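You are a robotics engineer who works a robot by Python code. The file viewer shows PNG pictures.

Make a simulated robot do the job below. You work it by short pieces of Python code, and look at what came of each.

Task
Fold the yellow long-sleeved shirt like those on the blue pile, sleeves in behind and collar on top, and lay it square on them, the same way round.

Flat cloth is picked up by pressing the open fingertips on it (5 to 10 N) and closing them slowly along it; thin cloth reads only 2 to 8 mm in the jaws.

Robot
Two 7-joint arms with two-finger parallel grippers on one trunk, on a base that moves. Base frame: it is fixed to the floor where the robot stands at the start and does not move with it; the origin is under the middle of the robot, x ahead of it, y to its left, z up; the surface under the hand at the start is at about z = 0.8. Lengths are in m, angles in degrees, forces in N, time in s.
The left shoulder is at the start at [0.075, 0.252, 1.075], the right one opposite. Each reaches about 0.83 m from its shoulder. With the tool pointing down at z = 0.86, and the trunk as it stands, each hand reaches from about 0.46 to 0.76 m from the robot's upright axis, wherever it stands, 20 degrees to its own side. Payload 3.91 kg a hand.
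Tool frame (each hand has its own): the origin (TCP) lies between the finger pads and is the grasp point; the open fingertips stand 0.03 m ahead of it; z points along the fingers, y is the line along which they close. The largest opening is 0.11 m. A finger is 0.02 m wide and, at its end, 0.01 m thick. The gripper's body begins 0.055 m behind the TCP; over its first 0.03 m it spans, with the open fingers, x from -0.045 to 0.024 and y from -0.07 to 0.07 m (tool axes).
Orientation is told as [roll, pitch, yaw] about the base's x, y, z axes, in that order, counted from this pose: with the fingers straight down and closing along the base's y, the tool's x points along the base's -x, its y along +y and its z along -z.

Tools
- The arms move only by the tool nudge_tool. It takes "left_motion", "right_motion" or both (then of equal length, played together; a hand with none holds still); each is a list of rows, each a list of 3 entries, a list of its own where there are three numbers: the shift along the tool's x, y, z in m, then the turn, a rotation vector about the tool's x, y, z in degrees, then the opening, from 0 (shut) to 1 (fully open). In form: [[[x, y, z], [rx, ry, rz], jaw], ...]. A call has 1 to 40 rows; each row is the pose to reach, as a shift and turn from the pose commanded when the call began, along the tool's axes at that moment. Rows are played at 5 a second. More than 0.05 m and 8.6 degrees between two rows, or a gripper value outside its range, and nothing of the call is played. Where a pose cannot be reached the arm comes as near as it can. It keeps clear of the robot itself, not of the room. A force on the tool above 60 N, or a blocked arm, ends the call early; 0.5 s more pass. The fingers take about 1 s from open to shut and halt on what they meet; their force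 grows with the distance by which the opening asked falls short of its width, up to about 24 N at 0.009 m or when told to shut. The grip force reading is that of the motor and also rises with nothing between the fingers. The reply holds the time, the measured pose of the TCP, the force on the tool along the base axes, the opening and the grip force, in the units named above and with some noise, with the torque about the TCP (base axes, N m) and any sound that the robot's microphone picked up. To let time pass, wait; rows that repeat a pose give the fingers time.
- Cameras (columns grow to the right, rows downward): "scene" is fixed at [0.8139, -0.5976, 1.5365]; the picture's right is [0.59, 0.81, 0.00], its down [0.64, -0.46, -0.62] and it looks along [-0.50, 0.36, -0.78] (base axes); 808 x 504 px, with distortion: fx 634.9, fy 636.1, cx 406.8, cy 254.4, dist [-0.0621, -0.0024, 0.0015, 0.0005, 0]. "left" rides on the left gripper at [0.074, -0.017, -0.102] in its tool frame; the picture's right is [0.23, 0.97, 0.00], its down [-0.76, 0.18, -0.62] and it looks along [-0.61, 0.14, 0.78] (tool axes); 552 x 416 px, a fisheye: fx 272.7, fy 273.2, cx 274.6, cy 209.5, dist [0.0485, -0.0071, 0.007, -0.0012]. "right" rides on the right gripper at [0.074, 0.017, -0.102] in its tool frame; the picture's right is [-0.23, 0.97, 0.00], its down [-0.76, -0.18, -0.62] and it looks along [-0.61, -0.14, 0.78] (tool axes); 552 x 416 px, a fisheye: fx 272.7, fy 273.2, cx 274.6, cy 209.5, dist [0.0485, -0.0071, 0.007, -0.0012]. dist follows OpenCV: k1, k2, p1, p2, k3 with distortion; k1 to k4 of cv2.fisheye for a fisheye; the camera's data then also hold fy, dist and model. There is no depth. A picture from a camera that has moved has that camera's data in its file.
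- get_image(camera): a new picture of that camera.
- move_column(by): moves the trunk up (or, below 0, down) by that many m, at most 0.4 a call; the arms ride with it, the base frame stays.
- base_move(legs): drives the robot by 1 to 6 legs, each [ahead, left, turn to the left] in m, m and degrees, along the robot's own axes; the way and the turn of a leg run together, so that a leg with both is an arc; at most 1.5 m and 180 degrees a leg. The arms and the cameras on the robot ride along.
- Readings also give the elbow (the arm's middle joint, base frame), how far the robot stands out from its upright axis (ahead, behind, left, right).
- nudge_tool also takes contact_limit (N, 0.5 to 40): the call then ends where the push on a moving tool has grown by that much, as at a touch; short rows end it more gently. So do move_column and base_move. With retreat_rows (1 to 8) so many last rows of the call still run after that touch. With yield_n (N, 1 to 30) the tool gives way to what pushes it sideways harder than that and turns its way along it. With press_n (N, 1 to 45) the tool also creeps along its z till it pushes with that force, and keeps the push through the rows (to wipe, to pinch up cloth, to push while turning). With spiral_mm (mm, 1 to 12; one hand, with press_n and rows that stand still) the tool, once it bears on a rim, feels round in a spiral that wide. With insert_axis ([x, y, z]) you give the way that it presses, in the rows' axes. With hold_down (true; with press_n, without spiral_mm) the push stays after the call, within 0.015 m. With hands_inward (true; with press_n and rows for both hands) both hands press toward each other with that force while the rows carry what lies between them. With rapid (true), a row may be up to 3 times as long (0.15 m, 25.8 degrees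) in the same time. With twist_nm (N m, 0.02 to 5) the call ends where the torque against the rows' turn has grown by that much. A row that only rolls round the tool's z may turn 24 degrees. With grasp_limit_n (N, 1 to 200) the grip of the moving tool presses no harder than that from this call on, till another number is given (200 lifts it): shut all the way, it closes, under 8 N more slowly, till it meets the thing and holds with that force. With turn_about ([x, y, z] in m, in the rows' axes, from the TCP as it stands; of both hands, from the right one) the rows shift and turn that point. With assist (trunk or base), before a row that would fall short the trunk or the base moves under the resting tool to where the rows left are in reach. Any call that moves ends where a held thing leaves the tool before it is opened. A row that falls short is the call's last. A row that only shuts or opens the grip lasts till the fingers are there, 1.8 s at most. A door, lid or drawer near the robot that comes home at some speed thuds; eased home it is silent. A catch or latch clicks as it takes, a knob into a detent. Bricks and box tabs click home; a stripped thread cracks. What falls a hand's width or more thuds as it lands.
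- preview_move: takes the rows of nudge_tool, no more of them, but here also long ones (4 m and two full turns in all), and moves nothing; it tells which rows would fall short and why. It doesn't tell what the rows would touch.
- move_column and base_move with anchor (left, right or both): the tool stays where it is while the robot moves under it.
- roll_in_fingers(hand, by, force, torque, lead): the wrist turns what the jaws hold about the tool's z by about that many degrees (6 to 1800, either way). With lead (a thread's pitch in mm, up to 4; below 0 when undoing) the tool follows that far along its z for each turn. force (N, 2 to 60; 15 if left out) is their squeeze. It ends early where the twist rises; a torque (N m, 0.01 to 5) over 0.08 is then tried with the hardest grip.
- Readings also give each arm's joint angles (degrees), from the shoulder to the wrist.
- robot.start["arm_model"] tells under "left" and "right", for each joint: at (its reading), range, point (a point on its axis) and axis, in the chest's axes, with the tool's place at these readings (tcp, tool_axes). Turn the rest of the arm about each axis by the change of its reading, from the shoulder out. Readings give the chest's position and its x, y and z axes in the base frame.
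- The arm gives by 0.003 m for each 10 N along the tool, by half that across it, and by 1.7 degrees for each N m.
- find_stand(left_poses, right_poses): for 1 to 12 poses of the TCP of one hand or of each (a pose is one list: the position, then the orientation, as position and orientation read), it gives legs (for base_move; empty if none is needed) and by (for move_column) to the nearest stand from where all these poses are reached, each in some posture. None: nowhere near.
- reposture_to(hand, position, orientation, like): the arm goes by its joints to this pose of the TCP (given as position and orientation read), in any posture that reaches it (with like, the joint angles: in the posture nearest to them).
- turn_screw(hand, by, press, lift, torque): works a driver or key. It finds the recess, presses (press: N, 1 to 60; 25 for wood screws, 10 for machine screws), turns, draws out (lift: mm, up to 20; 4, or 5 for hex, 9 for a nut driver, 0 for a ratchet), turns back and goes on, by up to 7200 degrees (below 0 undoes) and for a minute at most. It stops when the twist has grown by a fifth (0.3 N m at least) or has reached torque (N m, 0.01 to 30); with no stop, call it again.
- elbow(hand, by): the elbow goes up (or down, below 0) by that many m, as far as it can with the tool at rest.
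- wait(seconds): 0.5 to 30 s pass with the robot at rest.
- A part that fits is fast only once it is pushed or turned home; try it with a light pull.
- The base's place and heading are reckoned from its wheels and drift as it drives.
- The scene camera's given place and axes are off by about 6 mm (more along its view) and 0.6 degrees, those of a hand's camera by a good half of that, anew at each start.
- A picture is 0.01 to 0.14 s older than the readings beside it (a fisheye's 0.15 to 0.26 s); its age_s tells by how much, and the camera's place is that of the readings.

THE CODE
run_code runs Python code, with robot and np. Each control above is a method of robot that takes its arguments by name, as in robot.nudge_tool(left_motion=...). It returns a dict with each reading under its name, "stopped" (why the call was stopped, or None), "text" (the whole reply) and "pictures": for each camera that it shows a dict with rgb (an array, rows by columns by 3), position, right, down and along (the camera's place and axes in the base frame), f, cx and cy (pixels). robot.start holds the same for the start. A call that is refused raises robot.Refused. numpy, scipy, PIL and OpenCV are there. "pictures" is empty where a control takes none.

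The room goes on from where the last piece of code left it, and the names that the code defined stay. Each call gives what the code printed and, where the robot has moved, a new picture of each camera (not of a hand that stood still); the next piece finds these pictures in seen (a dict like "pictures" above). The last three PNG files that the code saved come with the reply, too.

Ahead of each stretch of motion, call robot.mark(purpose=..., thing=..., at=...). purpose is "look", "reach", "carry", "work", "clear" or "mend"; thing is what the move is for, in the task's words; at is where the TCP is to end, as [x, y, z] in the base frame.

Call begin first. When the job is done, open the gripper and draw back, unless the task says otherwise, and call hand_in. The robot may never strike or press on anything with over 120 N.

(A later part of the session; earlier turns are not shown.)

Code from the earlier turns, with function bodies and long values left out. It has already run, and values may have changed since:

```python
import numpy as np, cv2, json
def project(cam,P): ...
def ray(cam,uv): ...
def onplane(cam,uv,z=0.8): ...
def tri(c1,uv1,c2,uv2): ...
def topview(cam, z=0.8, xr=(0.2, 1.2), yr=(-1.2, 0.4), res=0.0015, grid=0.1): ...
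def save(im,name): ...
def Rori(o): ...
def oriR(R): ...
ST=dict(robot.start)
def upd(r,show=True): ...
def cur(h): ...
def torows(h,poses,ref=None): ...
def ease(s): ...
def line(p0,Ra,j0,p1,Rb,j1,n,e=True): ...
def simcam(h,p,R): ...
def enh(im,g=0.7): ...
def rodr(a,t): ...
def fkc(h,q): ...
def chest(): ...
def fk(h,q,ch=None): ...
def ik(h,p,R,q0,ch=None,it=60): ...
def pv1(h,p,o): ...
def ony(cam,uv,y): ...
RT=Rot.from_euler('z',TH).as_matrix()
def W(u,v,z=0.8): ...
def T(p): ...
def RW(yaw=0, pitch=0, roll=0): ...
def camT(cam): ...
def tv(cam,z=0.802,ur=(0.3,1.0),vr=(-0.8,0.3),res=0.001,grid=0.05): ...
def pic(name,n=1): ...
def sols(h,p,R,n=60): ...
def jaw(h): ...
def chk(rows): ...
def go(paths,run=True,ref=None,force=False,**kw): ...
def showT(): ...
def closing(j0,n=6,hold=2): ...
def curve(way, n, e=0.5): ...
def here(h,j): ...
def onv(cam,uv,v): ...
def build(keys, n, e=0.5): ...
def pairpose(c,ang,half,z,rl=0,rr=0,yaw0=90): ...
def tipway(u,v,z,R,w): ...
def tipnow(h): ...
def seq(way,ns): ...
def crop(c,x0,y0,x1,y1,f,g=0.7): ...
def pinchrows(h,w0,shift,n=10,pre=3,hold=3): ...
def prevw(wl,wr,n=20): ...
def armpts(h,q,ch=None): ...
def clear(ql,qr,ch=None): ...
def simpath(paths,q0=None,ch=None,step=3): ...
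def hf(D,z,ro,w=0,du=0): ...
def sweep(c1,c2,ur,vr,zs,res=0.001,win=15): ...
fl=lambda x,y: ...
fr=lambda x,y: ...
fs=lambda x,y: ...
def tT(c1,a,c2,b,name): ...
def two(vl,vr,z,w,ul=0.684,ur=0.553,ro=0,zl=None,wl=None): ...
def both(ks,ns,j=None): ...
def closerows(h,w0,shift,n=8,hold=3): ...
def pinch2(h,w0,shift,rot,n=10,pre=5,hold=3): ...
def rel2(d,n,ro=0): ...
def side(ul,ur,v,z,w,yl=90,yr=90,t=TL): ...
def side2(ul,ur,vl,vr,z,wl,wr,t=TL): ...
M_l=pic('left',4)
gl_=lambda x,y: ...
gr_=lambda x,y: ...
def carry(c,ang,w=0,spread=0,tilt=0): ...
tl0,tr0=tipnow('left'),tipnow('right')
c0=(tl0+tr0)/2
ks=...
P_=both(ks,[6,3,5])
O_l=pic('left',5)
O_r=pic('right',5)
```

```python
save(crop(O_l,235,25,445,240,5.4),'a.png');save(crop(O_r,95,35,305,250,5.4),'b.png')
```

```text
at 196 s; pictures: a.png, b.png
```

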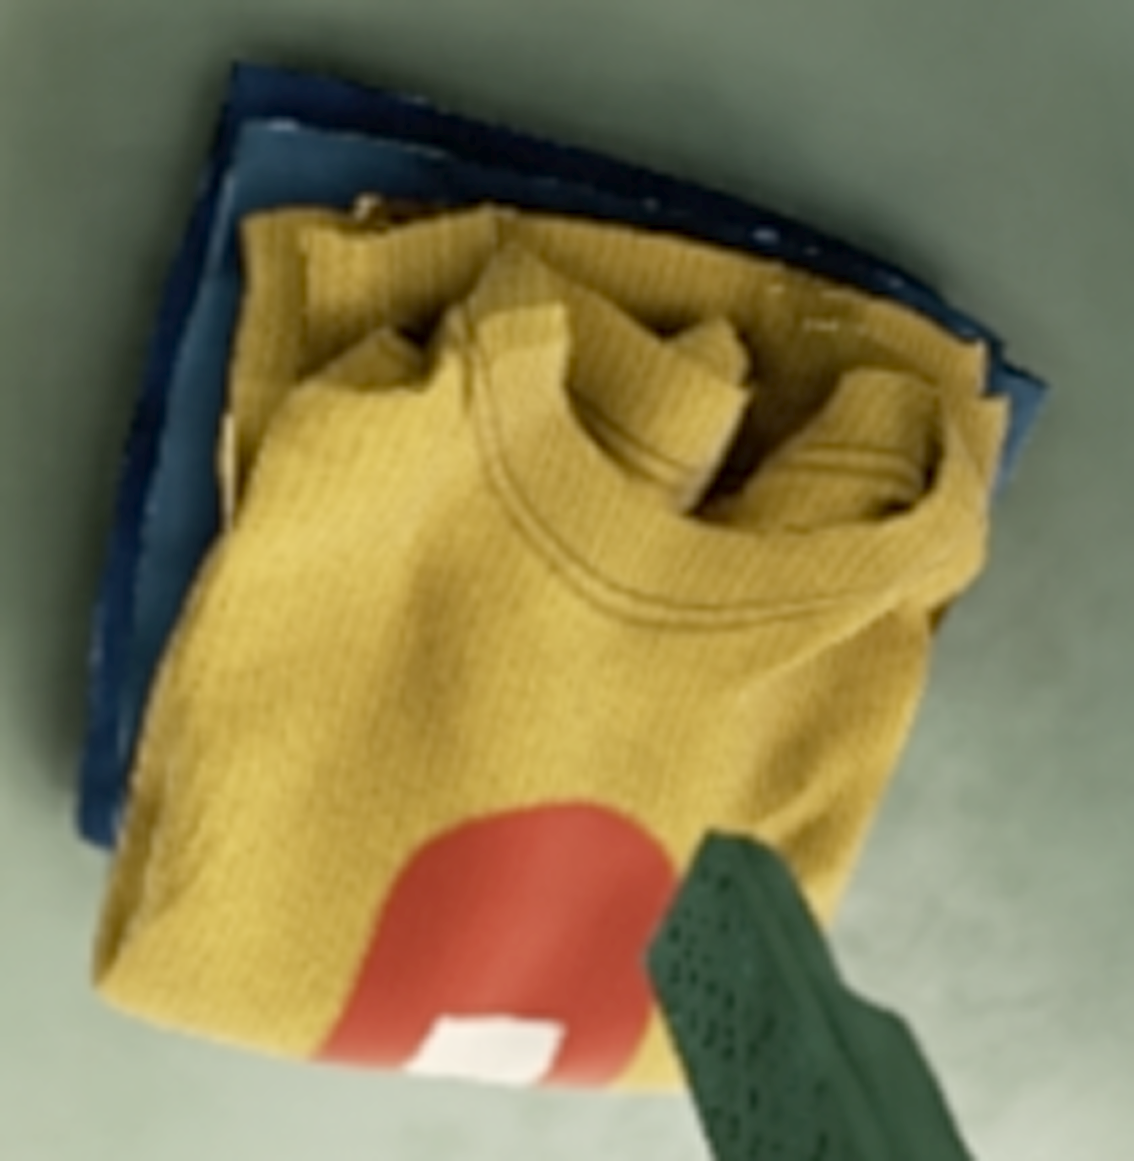

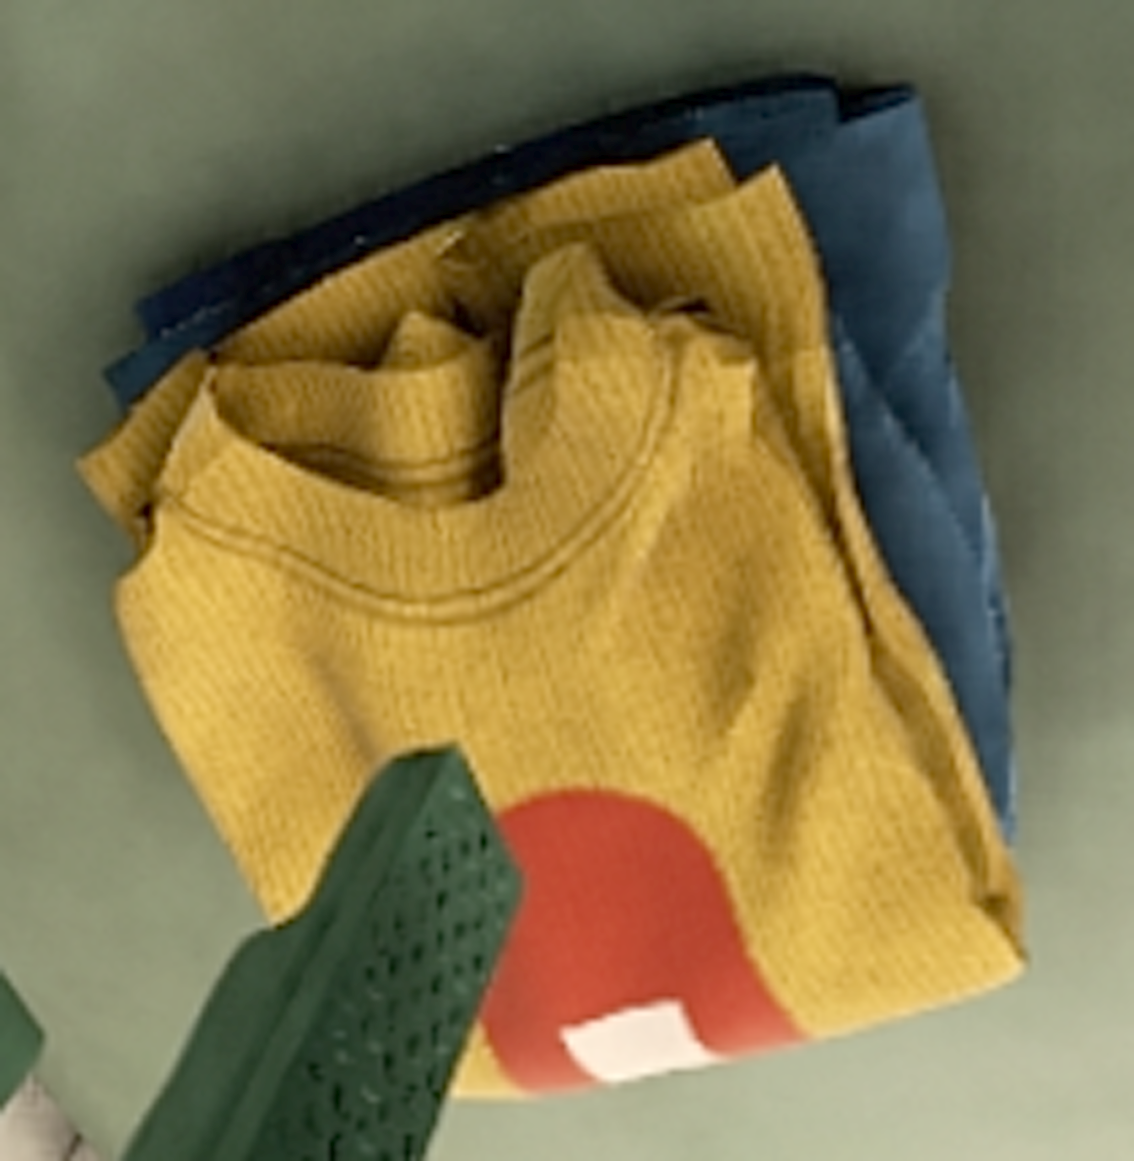

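```python
a_=lambda x,y:(235+x/5.4-0.4,25+y/5.4-0.4);b_=lambda x,y:(95+x/5.4-0.4,35+y/5.4-0.4)
for nm,a,b in(('blue far hem corner',(242,122),(104,374)),('blue near hem corner',(1050,386),(912,85)),('navy far corner',(235,62),(135,302)),('yellow far hem corner',(243,216),(76,461)),('yellow near hem corner',(1007,399),(777,165)),('yellow near hem inner',(984,342),(712,139)),('cuff tip',(724,318),(415,311)),('white far',(441,1017),(559,1029)),('white near',(566,1023),(679,1000)),('print top',(577,802),(580,787)),('neck seam low',(690,618),(432,610)),('far neck tip',(522,245),(208,368))):
    tT(O_l,a_(*a),O_r,b_(*b),nm)
for z in(0.875,0.885): print(z,'fold corners',onplane(camT(O_l),[a_(95,985)],z).round(3),onplane(camT(O_r),[b_(1025,965)],z).round(3))
tT(M_l,(155.5+3,133),O_l,(250,181),'(check) pile fold far corner')
```

```text
blue far hem corner [ 0.824 -0.933  0.837] 0.0038
blue near hem corner [ 0.633 -0.923  0.83 ] 0.0081
navy far corner [ 0.825 -0.943  0.811] 0.0054
yellow far hem corner [ 0.823 -0.919  0.863] 0.0051
yellow near hem corner [ 0.659 -0.919  0.854] 0.0056
yellow near hem inner [ 0.669 -0.928  0.853] 0.0042
cuff tip [ 0.732 -0.919  0.866] 0.0035
white far [ 0.757 -0.776  0.904] 0.0007
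white near [ 0.729 -0.775  0.901] 0.0001
print top [ 0.736 -0.82   0.883] 0.002
neck seam low [ 0.736 -0.873  0.903] 0.0033
far neck tip [ 0.775 -0.925  0.873] 0.0053
0.875 fold corners [[ 0.827 -0.751  0.875]] [[ 0.661 -0.745  0.875]]
0.885 fold corners [[ 0.828 -0.759  0.885]] [[ 0.659 -0.753  0.885]]
(check) pile fold far corner [ 0.828 -0.685  0.722] 0.0027
at 196 s; pictures: none, as the robot has not moved
```

```python
pl,Rl=cur('left');pr_,Rr=cur('right')
P_={'left':line(pl,Rl,1,pl+RT@np.array([-0.10,0.09,0.06]),Rl,1,7),'right':line(pr_,Rr,1,pr_+RT@np.array([-0.04,-0.02,0.05]),Rr,1,7)};simpath(P_)
robot.mark(purpose='clear',thing='folded yellow shirt on the blue pile',at=(pr_+RT@np.array([-0.04,-0.02,0.05])).tolist())
r=go(P_);showT();print(ST['stands out'])
Q_r=pic('right',4)
save(np.hstack([enh(tv(O_r,0.885,(0.58,0.88),(-0.99,-0.69),0.0005,0.025)),enh(tv(Q_r,0.885,(0.58,0.88),(-0.99,-0.69),0.0005,0.025))]),'a.png')
```

```text
[(0, (0.034, 3, 0), 0.0), (3, (0.028, 13, 11), 0.0), (6, (0.048, 13, 11), 0.0)]
{'left': [124.0, 18.0, -84.0, 89.0, -78.0, 101.0, -22.0], 'right': [118.0, 21.0, -74.0, 121.0, 101.0, -104.0, 16.0]}
steps {'left_motion': (7, np.float64(0.026), np.float64(0.0)), 'right_motion': (7, np.float64(0.012), np.float64(0.0))}
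every row is in reach
stopped: None t 198.2 base [0.1593, -0.8768, -4.3] chest [0.1953, -0.877, 1.1737]
  left [0.6487, -0.8587, 1.0921] [2.4, -0.7, 81.0] F [-0.1, 0.3, -0.4] w 0.11 g 0.0 q [123.9, 18.1, -83.6, 89.0, -78.5, 101.2, -22.2]
  right [0.4999, -0.9499, 1.0839] [-1.6, 0.4, 81.0] F [-0.3, -0.8, 0.3] w 0.1098 g 0.0 q [121.6, 22.1, -77.0, 121.3, 103.0, -100.5, 15.7]
left table [ 0.7294 -0.7913  1.0921]
right table [ 0.5902 -0.8966  1.0839]
base table [ 0.244 -0.857  0.   ] 1.2999999999999998
[0.56, 0.28, 0.39, 0.42]
at 198 s; pictures: scene, right, left, a.png
```

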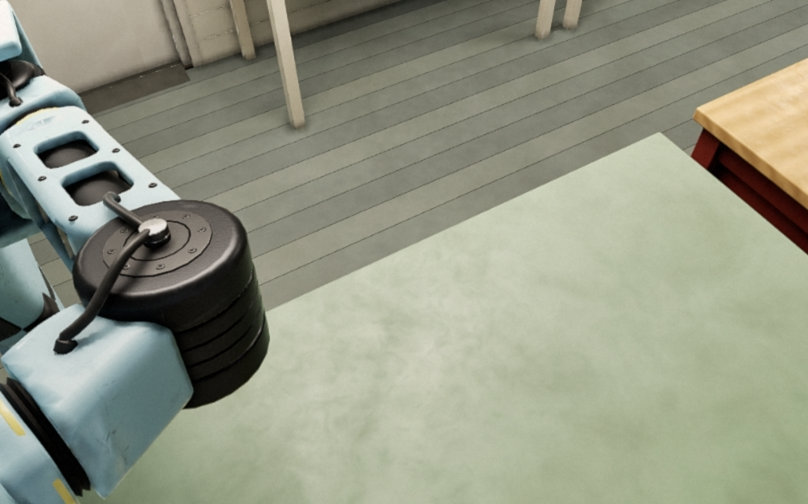

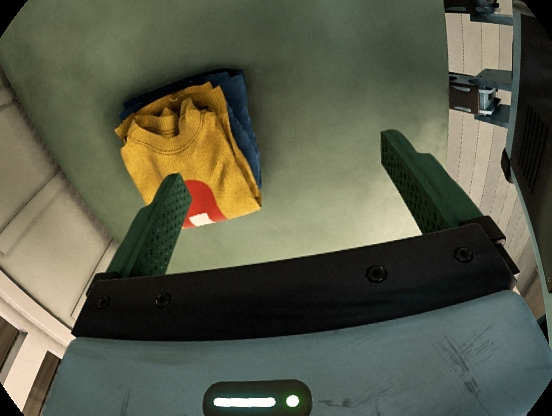

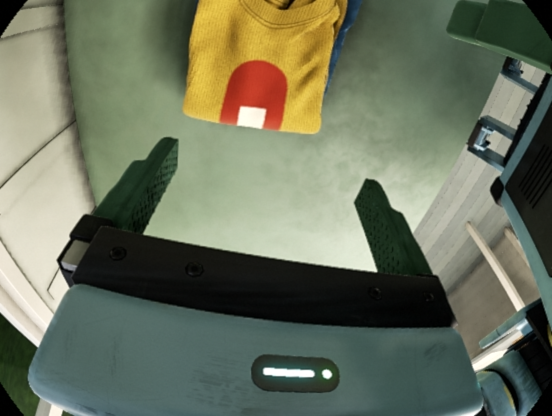

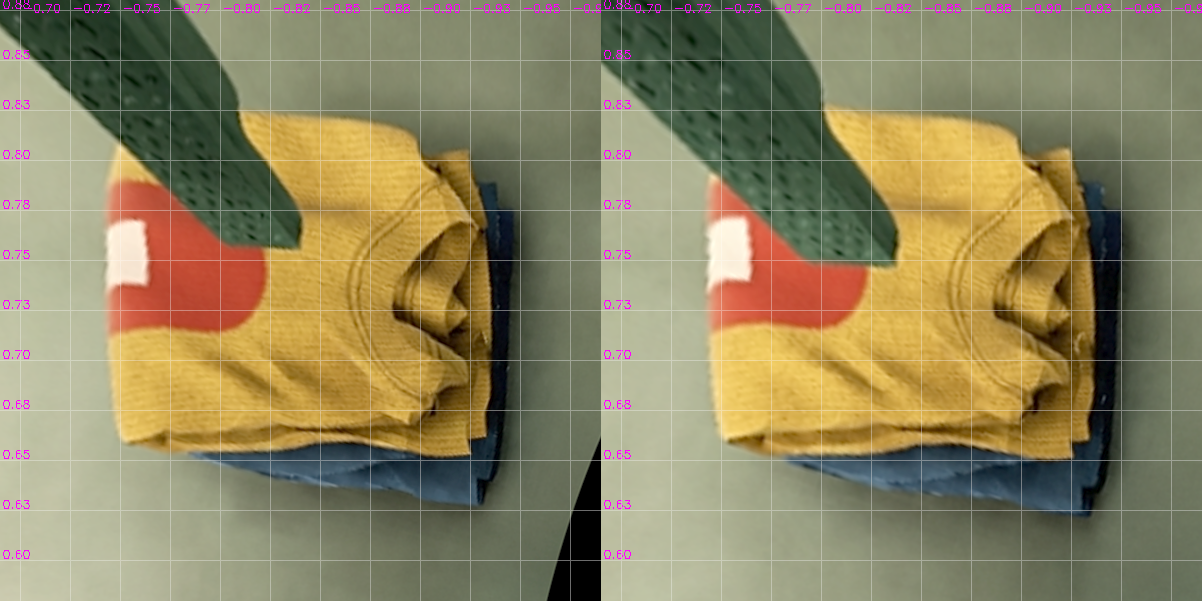

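Request:
hand_in()

```text
Handed in.
```

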